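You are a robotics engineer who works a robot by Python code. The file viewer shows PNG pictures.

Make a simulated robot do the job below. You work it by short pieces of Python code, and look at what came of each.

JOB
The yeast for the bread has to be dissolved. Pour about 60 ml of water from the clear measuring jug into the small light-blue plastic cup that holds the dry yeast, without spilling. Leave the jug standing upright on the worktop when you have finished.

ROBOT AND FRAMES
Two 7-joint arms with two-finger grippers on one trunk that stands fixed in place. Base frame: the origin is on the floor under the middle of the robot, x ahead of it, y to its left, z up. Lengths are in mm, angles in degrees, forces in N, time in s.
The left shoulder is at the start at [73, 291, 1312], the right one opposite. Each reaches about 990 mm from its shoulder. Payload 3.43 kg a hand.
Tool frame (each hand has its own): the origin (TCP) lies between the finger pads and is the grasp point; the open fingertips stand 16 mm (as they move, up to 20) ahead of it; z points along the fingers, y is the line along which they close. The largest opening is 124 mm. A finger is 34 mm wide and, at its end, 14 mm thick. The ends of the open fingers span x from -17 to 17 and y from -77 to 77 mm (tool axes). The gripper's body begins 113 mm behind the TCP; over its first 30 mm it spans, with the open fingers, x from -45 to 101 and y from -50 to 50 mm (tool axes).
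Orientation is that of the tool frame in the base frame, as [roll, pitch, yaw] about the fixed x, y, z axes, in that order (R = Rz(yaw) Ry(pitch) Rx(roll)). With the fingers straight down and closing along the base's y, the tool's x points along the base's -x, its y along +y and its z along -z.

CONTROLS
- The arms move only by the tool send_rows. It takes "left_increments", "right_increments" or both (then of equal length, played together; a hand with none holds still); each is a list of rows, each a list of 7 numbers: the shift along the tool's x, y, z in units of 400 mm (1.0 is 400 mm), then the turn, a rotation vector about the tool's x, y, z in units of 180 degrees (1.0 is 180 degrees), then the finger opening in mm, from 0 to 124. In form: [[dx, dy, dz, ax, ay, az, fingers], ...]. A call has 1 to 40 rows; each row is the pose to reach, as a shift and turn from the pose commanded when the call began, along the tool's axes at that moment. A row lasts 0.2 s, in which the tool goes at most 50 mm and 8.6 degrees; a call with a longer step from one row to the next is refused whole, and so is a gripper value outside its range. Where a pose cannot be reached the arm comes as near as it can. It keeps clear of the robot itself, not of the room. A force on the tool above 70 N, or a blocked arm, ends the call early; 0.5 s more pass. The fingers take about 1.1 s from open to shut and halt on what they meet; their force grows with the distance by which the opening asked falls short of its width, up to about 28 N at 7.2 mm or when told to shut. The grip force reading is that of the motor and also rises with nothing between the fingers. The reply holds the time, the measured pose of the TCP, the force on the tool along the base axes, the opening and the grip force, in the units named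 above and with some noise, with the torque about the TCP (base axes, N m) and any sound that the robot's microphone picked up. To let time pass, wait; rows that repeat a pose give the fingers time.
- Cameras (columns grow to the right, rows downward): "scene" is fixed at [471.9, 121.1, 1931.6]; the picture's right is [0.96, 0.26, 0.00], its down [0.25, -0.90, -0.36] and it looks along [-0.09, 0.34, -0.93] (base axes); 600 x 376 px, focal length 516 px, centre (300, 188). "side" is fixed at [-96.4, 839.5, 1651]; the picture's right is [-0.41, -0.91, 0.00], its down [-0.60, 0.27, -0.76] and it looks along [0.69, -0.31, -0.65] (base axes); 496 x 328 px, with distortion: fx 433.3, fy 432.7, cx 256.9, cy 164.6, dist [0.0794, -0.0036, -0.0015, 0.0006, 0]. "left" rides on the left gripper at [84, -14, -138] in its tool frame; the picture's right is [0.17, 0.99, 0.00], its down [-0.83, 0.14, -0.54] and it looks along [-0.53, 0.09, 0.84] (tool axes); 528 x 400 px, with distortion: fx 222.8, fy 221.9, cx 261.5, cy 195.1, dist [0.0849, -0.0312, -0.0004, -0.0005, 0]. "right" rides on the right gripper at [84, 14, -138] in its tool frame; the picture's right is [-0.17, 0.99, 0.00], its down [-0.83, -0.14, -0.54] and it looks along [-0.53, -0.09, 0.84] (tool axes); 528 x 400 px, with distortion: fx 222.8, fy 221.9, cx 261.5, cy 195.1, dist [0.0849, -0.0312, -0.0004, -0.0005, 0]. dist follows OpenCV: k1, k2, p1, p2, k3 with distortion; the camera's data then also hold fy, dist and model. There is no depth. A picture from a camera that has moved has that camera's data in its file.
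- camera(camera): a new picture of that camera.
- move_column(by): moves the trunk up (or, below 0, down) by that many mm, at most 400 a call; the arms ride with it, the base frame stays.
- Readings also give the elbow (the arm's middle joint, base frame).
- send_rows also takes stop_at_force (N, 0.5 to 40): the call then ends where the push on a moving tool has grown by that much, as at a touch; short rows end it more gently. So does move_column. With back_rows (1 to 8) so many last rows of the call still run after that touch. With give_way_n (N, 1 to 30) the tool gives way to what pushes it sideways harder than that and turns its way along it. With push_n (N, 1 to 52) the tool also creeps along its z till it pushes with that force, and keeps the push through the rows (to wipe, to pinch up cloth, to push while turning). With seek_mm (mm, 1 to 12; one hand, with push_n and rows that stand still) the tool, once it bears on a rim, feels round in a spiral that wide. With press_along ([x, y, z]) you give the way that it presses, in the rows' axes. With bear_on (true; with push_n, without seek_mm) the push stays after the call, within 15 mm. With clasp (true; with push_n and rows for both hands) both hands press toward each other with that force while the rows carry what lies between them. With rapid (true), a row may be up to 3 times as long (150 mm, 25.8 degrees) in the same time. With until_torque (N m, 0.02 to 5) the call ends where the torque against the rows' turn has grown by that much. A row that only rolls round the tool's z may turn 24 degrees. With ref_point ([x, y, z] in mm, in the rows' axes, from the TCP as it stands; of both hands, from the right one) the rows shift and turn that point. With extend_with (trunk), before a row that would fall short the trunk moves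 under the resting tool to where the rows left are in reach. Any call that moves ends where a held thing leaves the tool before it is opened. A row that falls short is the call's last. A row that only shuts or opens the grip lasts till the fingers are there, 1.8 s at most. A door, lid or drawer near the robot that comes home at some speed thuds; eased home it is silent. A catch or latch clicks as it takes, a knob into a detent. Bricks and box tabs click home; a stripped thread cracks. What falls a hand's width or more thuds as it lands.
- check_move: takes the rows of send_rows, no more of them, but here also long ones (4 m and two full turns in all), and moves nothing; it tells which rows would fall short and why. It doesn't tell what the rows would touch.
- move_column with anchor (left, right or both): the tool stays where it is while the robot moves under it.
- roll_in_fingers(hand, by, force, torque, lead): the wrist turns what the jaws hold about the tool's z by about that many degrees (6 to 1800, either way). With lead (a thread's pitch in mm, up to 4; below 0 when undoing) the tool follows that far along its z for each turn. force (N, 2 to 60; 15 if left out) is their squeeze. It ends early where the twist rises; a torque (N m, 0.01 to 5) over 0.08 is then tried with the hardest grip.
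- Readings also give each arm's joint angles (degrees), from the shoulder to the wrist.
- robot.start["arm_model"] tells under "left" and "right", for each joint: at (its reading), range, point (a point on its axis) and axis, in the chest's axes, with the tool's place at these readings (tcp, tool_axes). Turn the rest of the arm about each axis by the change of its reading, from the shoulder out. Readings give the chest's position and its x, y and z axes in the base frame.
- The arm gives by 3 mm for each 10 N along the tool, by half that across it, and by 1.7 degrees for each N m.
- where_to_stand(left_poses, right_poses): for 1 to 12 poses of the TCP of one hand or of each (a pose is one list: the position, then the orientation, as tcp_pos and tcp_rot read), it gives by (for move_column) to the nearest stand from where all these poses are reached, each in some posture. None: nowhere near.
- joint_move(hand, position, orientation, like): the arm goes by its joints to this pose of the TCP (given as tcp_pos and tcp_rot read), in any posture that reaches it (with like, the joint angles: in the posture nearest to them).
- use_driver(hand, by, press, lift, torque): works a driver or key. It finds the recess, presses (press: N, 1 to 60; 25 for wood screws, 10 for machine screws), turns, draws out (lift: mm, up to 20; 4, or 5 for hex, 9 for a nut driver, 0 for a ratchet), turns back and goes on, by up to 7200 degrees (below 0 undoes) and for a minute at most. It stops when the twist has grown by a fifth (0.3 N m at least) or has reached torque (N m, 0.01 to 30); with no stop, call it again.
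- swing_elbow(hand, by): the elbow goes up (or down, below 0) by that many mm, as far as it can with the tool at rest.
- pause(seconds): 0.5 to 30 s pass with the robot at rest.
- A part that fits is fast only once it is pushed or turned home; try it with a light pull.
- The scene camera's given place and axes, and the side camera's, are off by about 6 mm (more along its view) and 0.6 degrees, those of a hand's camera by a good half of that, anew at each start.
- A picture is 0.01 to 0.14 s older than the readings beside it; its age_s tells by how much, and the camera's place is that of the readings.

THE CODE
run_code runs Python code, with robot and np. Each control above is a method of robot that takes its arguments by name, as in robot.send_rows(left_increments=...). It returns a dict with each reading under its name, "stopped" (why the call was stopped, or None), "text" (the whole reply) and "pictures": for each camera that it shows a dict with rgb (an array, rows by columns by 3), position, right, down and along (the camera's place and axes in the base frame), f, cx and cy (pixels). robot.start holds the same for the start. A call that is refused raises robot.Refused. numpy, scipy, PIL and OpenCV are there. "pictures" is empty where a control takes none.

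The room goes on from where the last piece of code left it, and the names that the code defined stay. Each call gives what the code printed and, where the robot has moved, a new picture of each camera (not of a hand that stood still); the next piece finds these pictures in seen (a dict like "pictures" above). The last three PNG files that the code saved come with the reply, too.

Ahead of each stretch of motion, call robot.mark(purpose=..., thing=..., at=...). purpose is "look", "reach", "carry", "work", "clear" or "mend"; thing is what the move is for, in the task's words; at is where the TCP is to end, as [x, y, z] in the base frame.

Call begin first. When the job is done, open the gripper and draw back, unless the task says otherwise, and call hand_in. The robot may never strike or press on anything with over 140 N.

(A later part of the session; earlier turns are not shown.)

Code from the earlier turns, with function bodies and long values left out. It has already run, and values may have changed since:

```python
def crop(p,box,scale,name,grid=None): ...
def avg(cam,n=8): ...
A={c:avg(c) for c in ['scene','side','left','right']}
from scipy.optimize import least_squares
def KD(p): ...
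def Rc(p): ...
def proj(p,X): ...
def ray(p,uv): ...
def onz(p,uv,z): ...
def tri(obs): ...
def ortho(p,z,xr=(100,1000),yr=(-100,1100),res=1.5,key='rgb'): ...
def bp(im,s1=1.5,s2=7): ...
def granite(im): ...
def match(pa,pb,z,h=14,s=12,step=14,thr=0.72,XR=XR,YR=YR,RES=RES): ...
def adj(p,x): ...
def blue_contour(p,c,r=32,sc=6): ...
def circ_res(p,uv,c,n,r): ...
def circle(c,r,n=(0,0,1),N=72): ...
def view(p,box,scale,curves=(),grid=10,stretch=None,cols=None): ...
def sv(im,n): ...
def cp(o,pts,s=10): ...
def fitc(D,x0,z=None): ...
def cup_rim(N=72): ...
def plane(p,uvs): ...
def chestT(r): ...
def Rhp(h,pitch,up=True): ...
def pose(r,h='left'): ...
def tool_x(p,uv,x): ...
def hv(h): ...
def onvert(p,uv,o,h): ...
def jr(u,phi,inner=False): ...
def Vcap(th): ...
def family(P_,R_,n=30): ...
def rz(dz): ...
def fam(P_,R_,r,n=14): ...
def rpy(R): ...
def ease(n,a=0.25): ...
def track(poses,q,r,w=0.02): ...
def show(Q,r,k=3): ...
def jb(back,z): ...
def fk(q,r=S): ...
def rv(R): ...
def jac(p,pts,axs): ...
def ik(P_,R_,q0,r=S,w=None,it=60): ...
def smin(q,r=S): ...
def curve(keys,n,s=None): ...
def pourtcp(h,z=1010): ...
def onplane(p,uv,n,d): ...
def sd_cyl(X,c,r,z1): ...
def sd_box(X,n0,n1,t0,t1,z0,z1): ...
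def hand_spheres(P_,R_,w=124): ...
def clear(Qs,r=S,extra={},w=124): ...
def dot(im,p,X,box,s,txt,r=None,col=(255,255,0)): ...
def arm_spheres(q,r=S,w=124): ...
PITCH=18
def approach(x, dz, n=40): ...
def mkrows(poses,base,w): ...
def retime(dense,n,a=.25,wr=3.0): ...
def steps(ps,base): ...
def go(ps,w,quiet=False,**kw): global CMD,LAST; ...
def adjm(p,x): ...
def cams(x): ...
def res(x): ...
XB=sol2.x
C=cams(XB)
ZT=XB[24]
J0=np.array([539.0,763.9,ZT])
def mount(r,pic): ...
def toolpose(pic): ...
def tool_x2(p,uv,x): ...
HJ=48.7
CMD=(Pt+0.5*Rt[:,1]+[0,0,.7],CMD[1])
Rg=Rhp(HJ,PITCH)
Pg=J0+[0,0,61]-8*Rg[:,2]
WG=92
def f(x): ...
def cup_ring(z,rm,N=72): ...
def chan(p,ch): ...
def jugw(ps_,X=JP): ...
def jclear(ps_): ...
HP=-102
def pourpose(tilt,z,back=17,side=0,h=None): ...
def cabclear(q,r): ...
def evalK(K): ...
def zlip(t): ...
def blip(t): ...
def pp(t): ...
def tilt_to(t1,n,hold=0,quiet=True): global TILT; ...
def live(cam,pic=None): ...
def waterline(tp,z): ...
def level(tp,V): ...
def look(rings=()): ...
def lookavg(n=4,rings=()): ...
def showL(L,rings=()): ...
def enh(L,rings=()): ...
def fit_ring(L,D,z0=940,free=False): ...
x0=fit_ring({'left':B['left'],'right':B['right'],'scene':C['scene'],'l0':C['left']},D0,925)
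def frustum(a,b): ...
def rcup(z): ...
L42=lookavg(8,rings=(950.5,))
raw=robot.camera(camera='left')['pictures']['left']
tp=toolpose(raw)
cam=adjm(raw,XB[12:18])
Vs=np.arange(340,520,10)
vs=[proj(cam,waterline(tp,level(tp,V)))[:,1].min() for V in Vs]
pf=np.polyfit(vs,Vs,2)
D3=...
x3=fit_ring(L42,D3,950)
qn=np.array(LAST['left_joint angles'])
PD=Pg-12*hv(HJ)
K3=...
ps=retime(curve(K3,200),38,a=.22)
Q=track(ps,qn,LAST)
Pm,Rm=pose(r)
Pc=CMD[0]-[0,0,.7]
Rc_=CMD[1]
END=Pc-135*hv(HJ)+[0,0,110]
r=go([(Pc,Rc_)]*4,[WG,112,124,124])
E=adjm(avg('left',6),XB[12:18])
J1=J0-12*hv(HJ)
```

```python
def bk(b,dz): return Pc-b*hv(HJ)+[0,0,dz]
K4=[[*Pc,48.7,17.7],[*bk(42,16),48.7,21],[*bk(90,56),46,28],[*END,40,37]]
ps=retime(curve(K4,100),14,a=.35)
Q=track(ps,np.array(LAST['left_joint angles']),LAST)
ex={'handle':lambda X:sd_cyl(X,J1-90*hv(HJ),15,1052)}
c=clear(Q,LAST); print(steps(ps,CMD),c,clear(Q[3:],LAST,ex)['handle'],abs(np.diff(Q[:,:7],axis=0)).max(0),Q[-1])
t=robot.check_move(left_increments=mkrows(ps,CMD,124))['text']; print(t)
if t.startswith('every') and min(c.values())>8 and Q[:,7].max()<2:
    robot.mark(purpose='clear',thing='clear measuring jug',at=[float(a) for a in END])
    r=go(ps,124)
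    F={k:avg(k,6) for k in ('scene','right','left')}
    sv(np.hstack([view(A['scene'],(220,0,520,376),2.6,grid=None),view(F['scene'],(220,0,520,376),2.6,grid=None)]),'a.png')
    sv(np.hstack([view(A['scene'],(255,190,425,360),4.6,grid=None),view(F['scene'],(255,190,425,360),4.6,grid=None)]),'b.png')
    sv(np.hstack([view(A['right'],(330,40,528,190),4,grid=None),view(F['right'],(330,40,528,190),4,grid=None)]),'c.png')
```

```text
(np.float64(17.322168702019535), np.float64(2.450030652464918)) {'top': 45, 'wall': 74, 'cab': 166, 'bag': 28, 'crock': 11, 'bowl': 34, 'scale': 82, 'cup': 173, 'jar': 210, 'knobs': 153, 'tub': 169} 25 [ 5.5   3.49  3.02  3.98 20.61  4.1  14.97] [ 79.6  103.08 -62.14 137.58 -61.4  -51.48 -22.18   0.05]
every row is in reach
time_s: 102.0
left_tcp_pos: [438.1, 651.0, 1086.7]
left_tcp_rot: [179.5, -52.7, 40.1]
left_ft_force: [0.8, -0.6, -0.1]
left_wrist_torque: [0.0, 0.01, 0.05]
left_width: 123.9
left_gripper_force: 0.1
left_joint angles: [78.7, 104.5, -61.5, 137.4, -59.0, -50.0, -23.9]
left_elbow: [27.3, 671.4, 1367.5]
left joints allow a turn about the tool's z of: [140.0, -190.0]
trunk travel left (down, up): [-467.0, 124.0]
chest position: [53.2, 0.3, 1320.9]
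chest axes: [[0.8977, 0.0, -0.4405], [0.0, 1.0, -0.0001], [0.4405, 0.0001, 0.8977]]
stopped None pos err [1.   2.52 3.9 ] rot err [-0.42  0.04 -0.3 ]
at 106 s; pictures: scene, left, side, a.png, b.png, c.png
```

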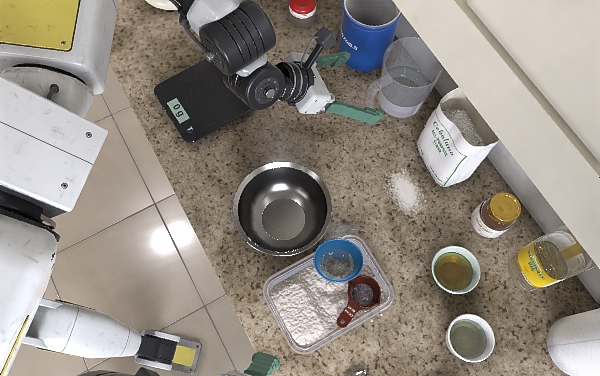

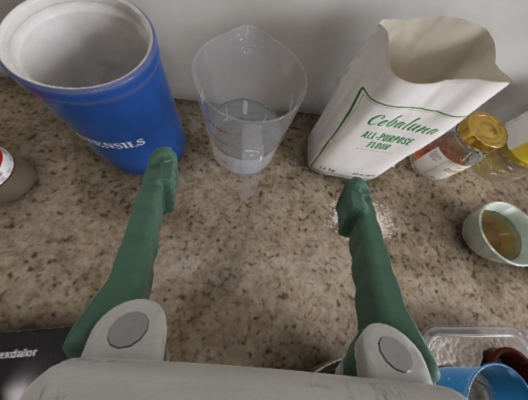

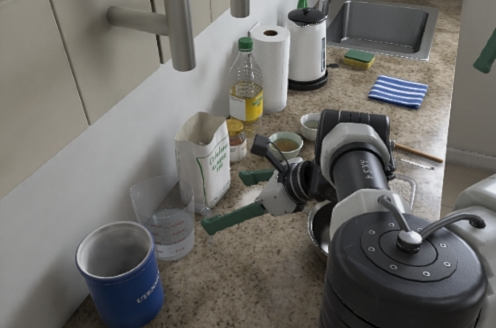

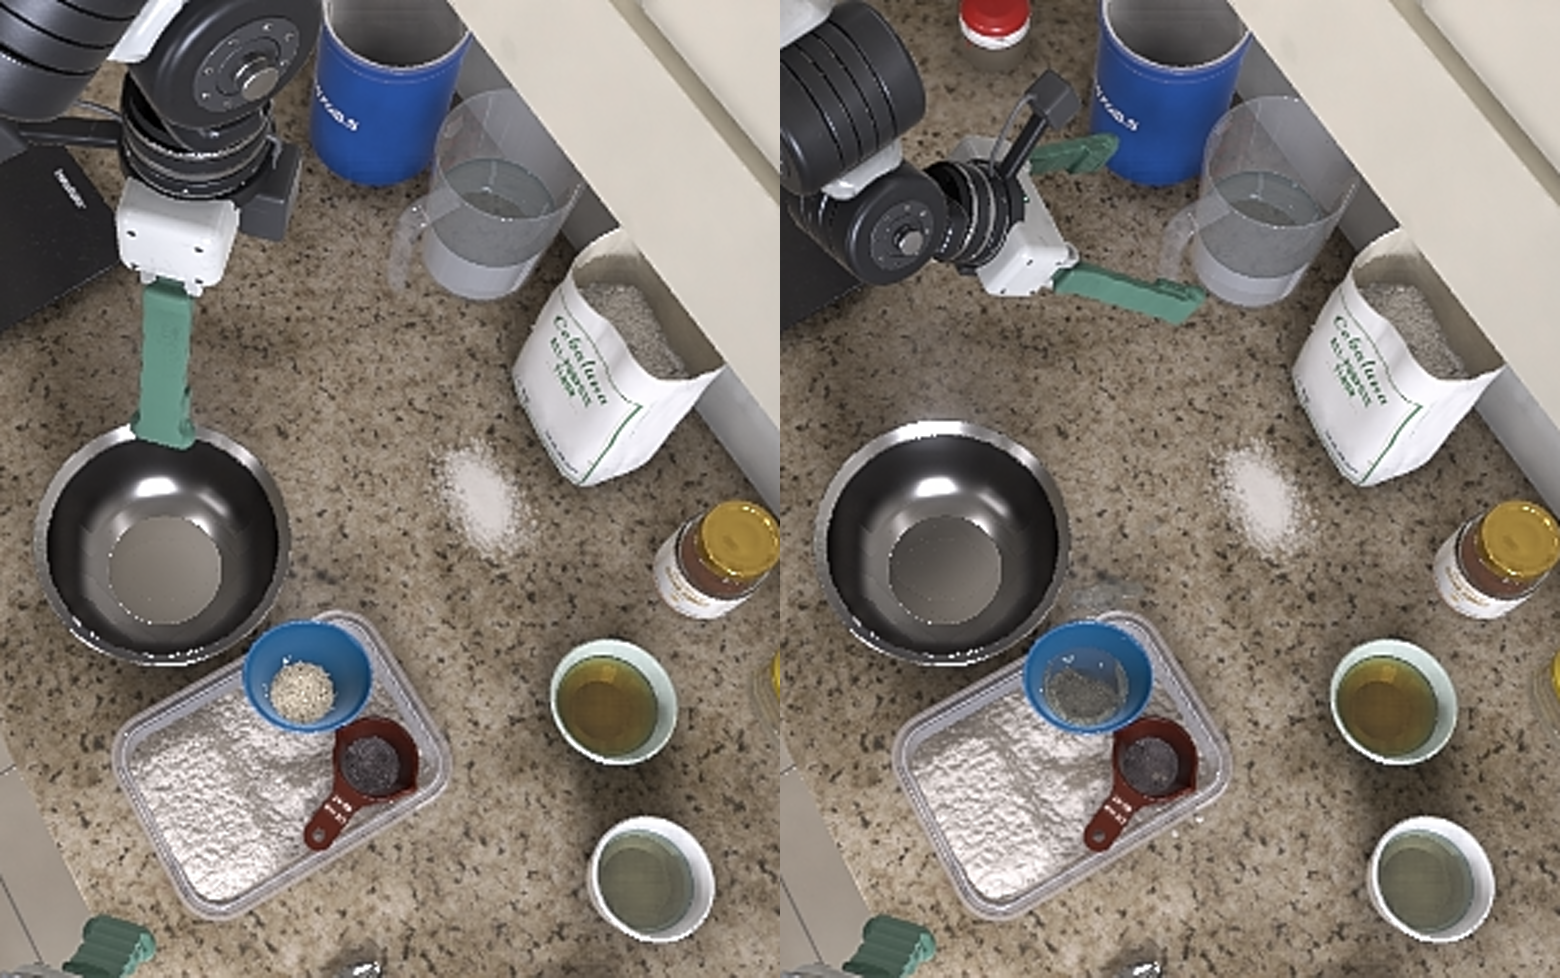

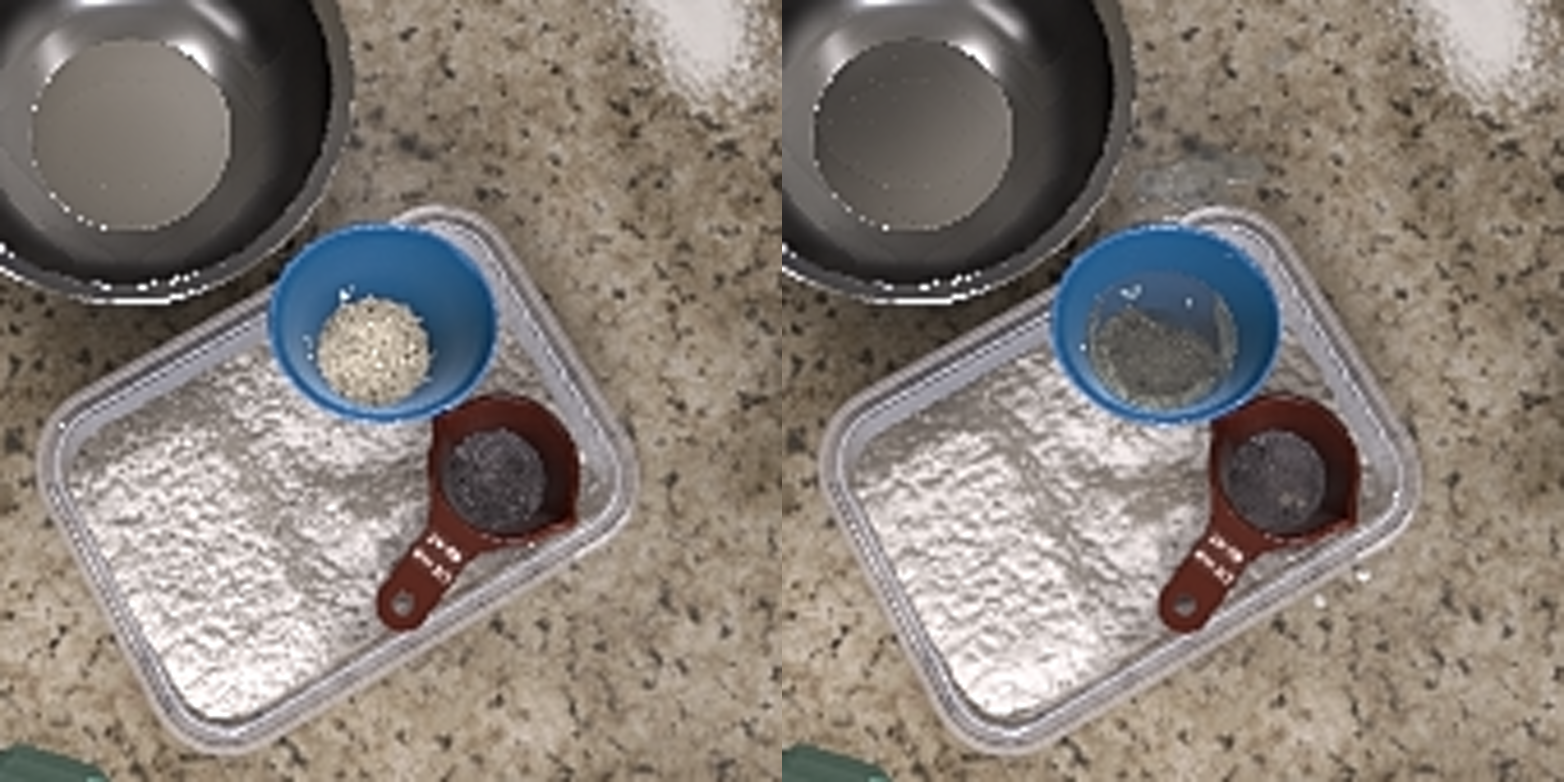

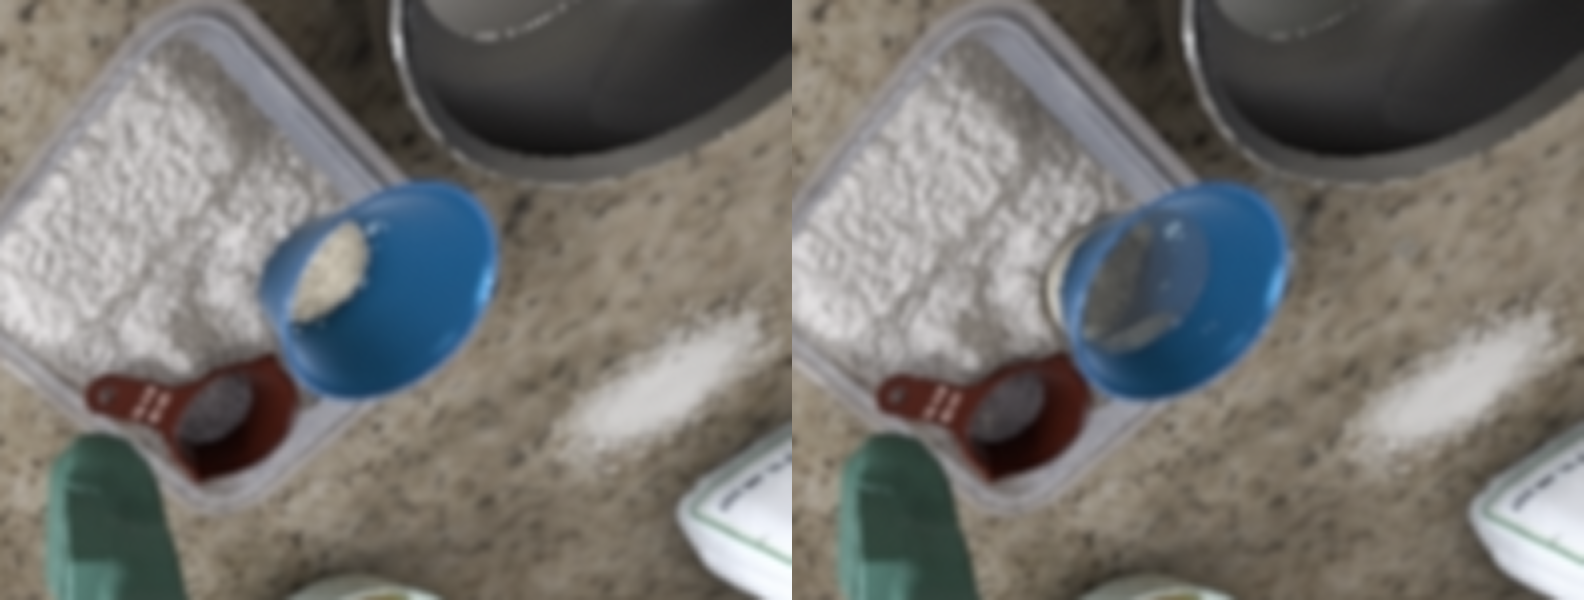

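```python
def fit_view(cam,Dw,Db,Dr):
    # jug centre and height offset from base and rim; water level on the known inner wall
    def f(x):
        up=np.array([0,0,1.]); rw=51.9+(x[3]-64.4)*0.075
        return np.r_[circ_res(cam,Dw,np.array([x[0],x[1],ZT+x[2]+x[3]]),up,rw),circ_res(cam,Db,np.array([x[0],x[1],ZT+x[2]+3]),up,48.3),circ_res(cam,Dr,np.array([x[0],x[1],ZT+x[2]+145.2]),up,58.6)]
    s=least_squares(f,[535,760,0,60]); print(s.x,s.fun.std().round(2)); return s.x
o3=(170,120)
a=fit_view(C['left3'],cp(o3,[(83,300),(130,195),(230,122),(370,93),(500,112),(620,180),(700,280),(724,370),(160,470),(280,548),(400,581),(470,585)],4.5),
   cp(o3,[(170,635),(240,695),(370,730),(480,705)],4.5),np.vstack([cp(o3,[(190,28),(270,62),(410,108),(500,131),(650,150)],4.5),[(146,65),(421,115)]]))
b=fit_view(E,cp(o3,[(908-810,320),(950-810,225),(1050-810,152),(1180-810,124),(1310-810,147),(1420-810,210),(1495-810,310),(1517-810,395),(980-810,495),(1090-810,566),(1200-810,597),(1260-810,600)],4.5),
   cp(o3,[(985-810,632),(1055-810,692),(1185-810,724),(1295-810,700)],4.5),np.vstack([cp(o3,[(1050-810,22),(1150-810,60),(1240-810,90),(1320-810,108),(1510-810,132)],4.5),[(150,63),(423,112)]]))
print('jug loss ml',(a[3]-b[3])*np.pi*51.6**2/1000)
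Fs=adj(F['scene'],XB[:6])
print('patch',onz(Fs,cp((255,190),[(1130-782,190),(1262-782,168),(1200-782,152),(1190-782,203)],4.6),ZT))
d=dict(A['scene']); d['rgbf']=128+4*(F['scene']['rgbf']-A['scene']['rgbf'])
sv(np.hstack([view(A['scene'],(315,190,385,250),7),view(F['scene'],(315,190,385,250),7),view(d,(315,190,385,250),7)]),'a.png')
```

```text
[538.84 763.43   1.72  64.77] 0.85
[532.2  755.24   2.14  56.96] 0.65
jug loss ml 65.25745820519698
patch [[458.95 415.84 909.05]
 [512.87 441.51 909.05]
 [484.57 441.26 909.05]
 [485.96 417.24 909.05]]
at 106 s; pictures: a.png
```

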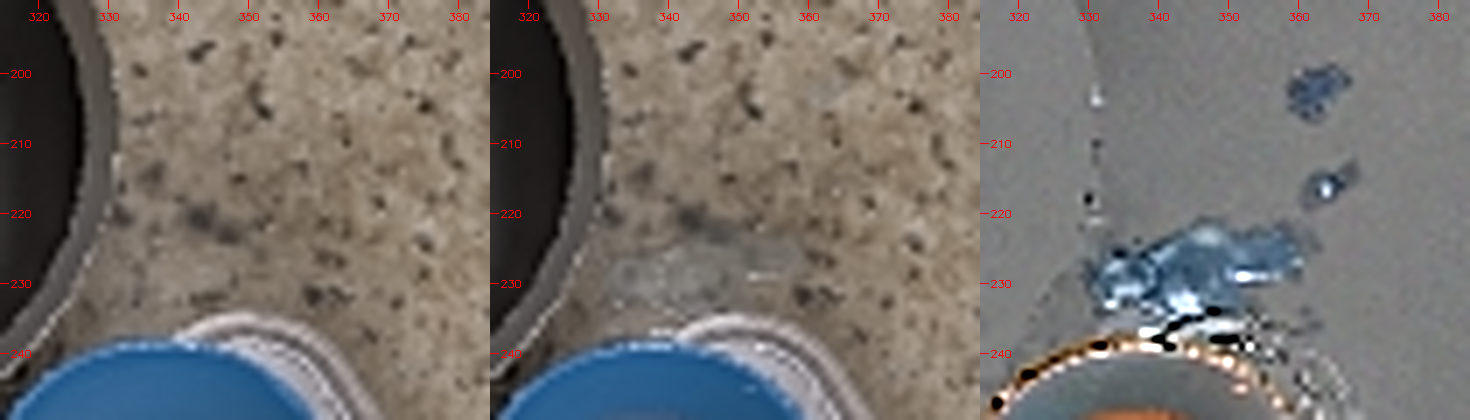

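Request:
hand_in()

```text
Handed in.
```

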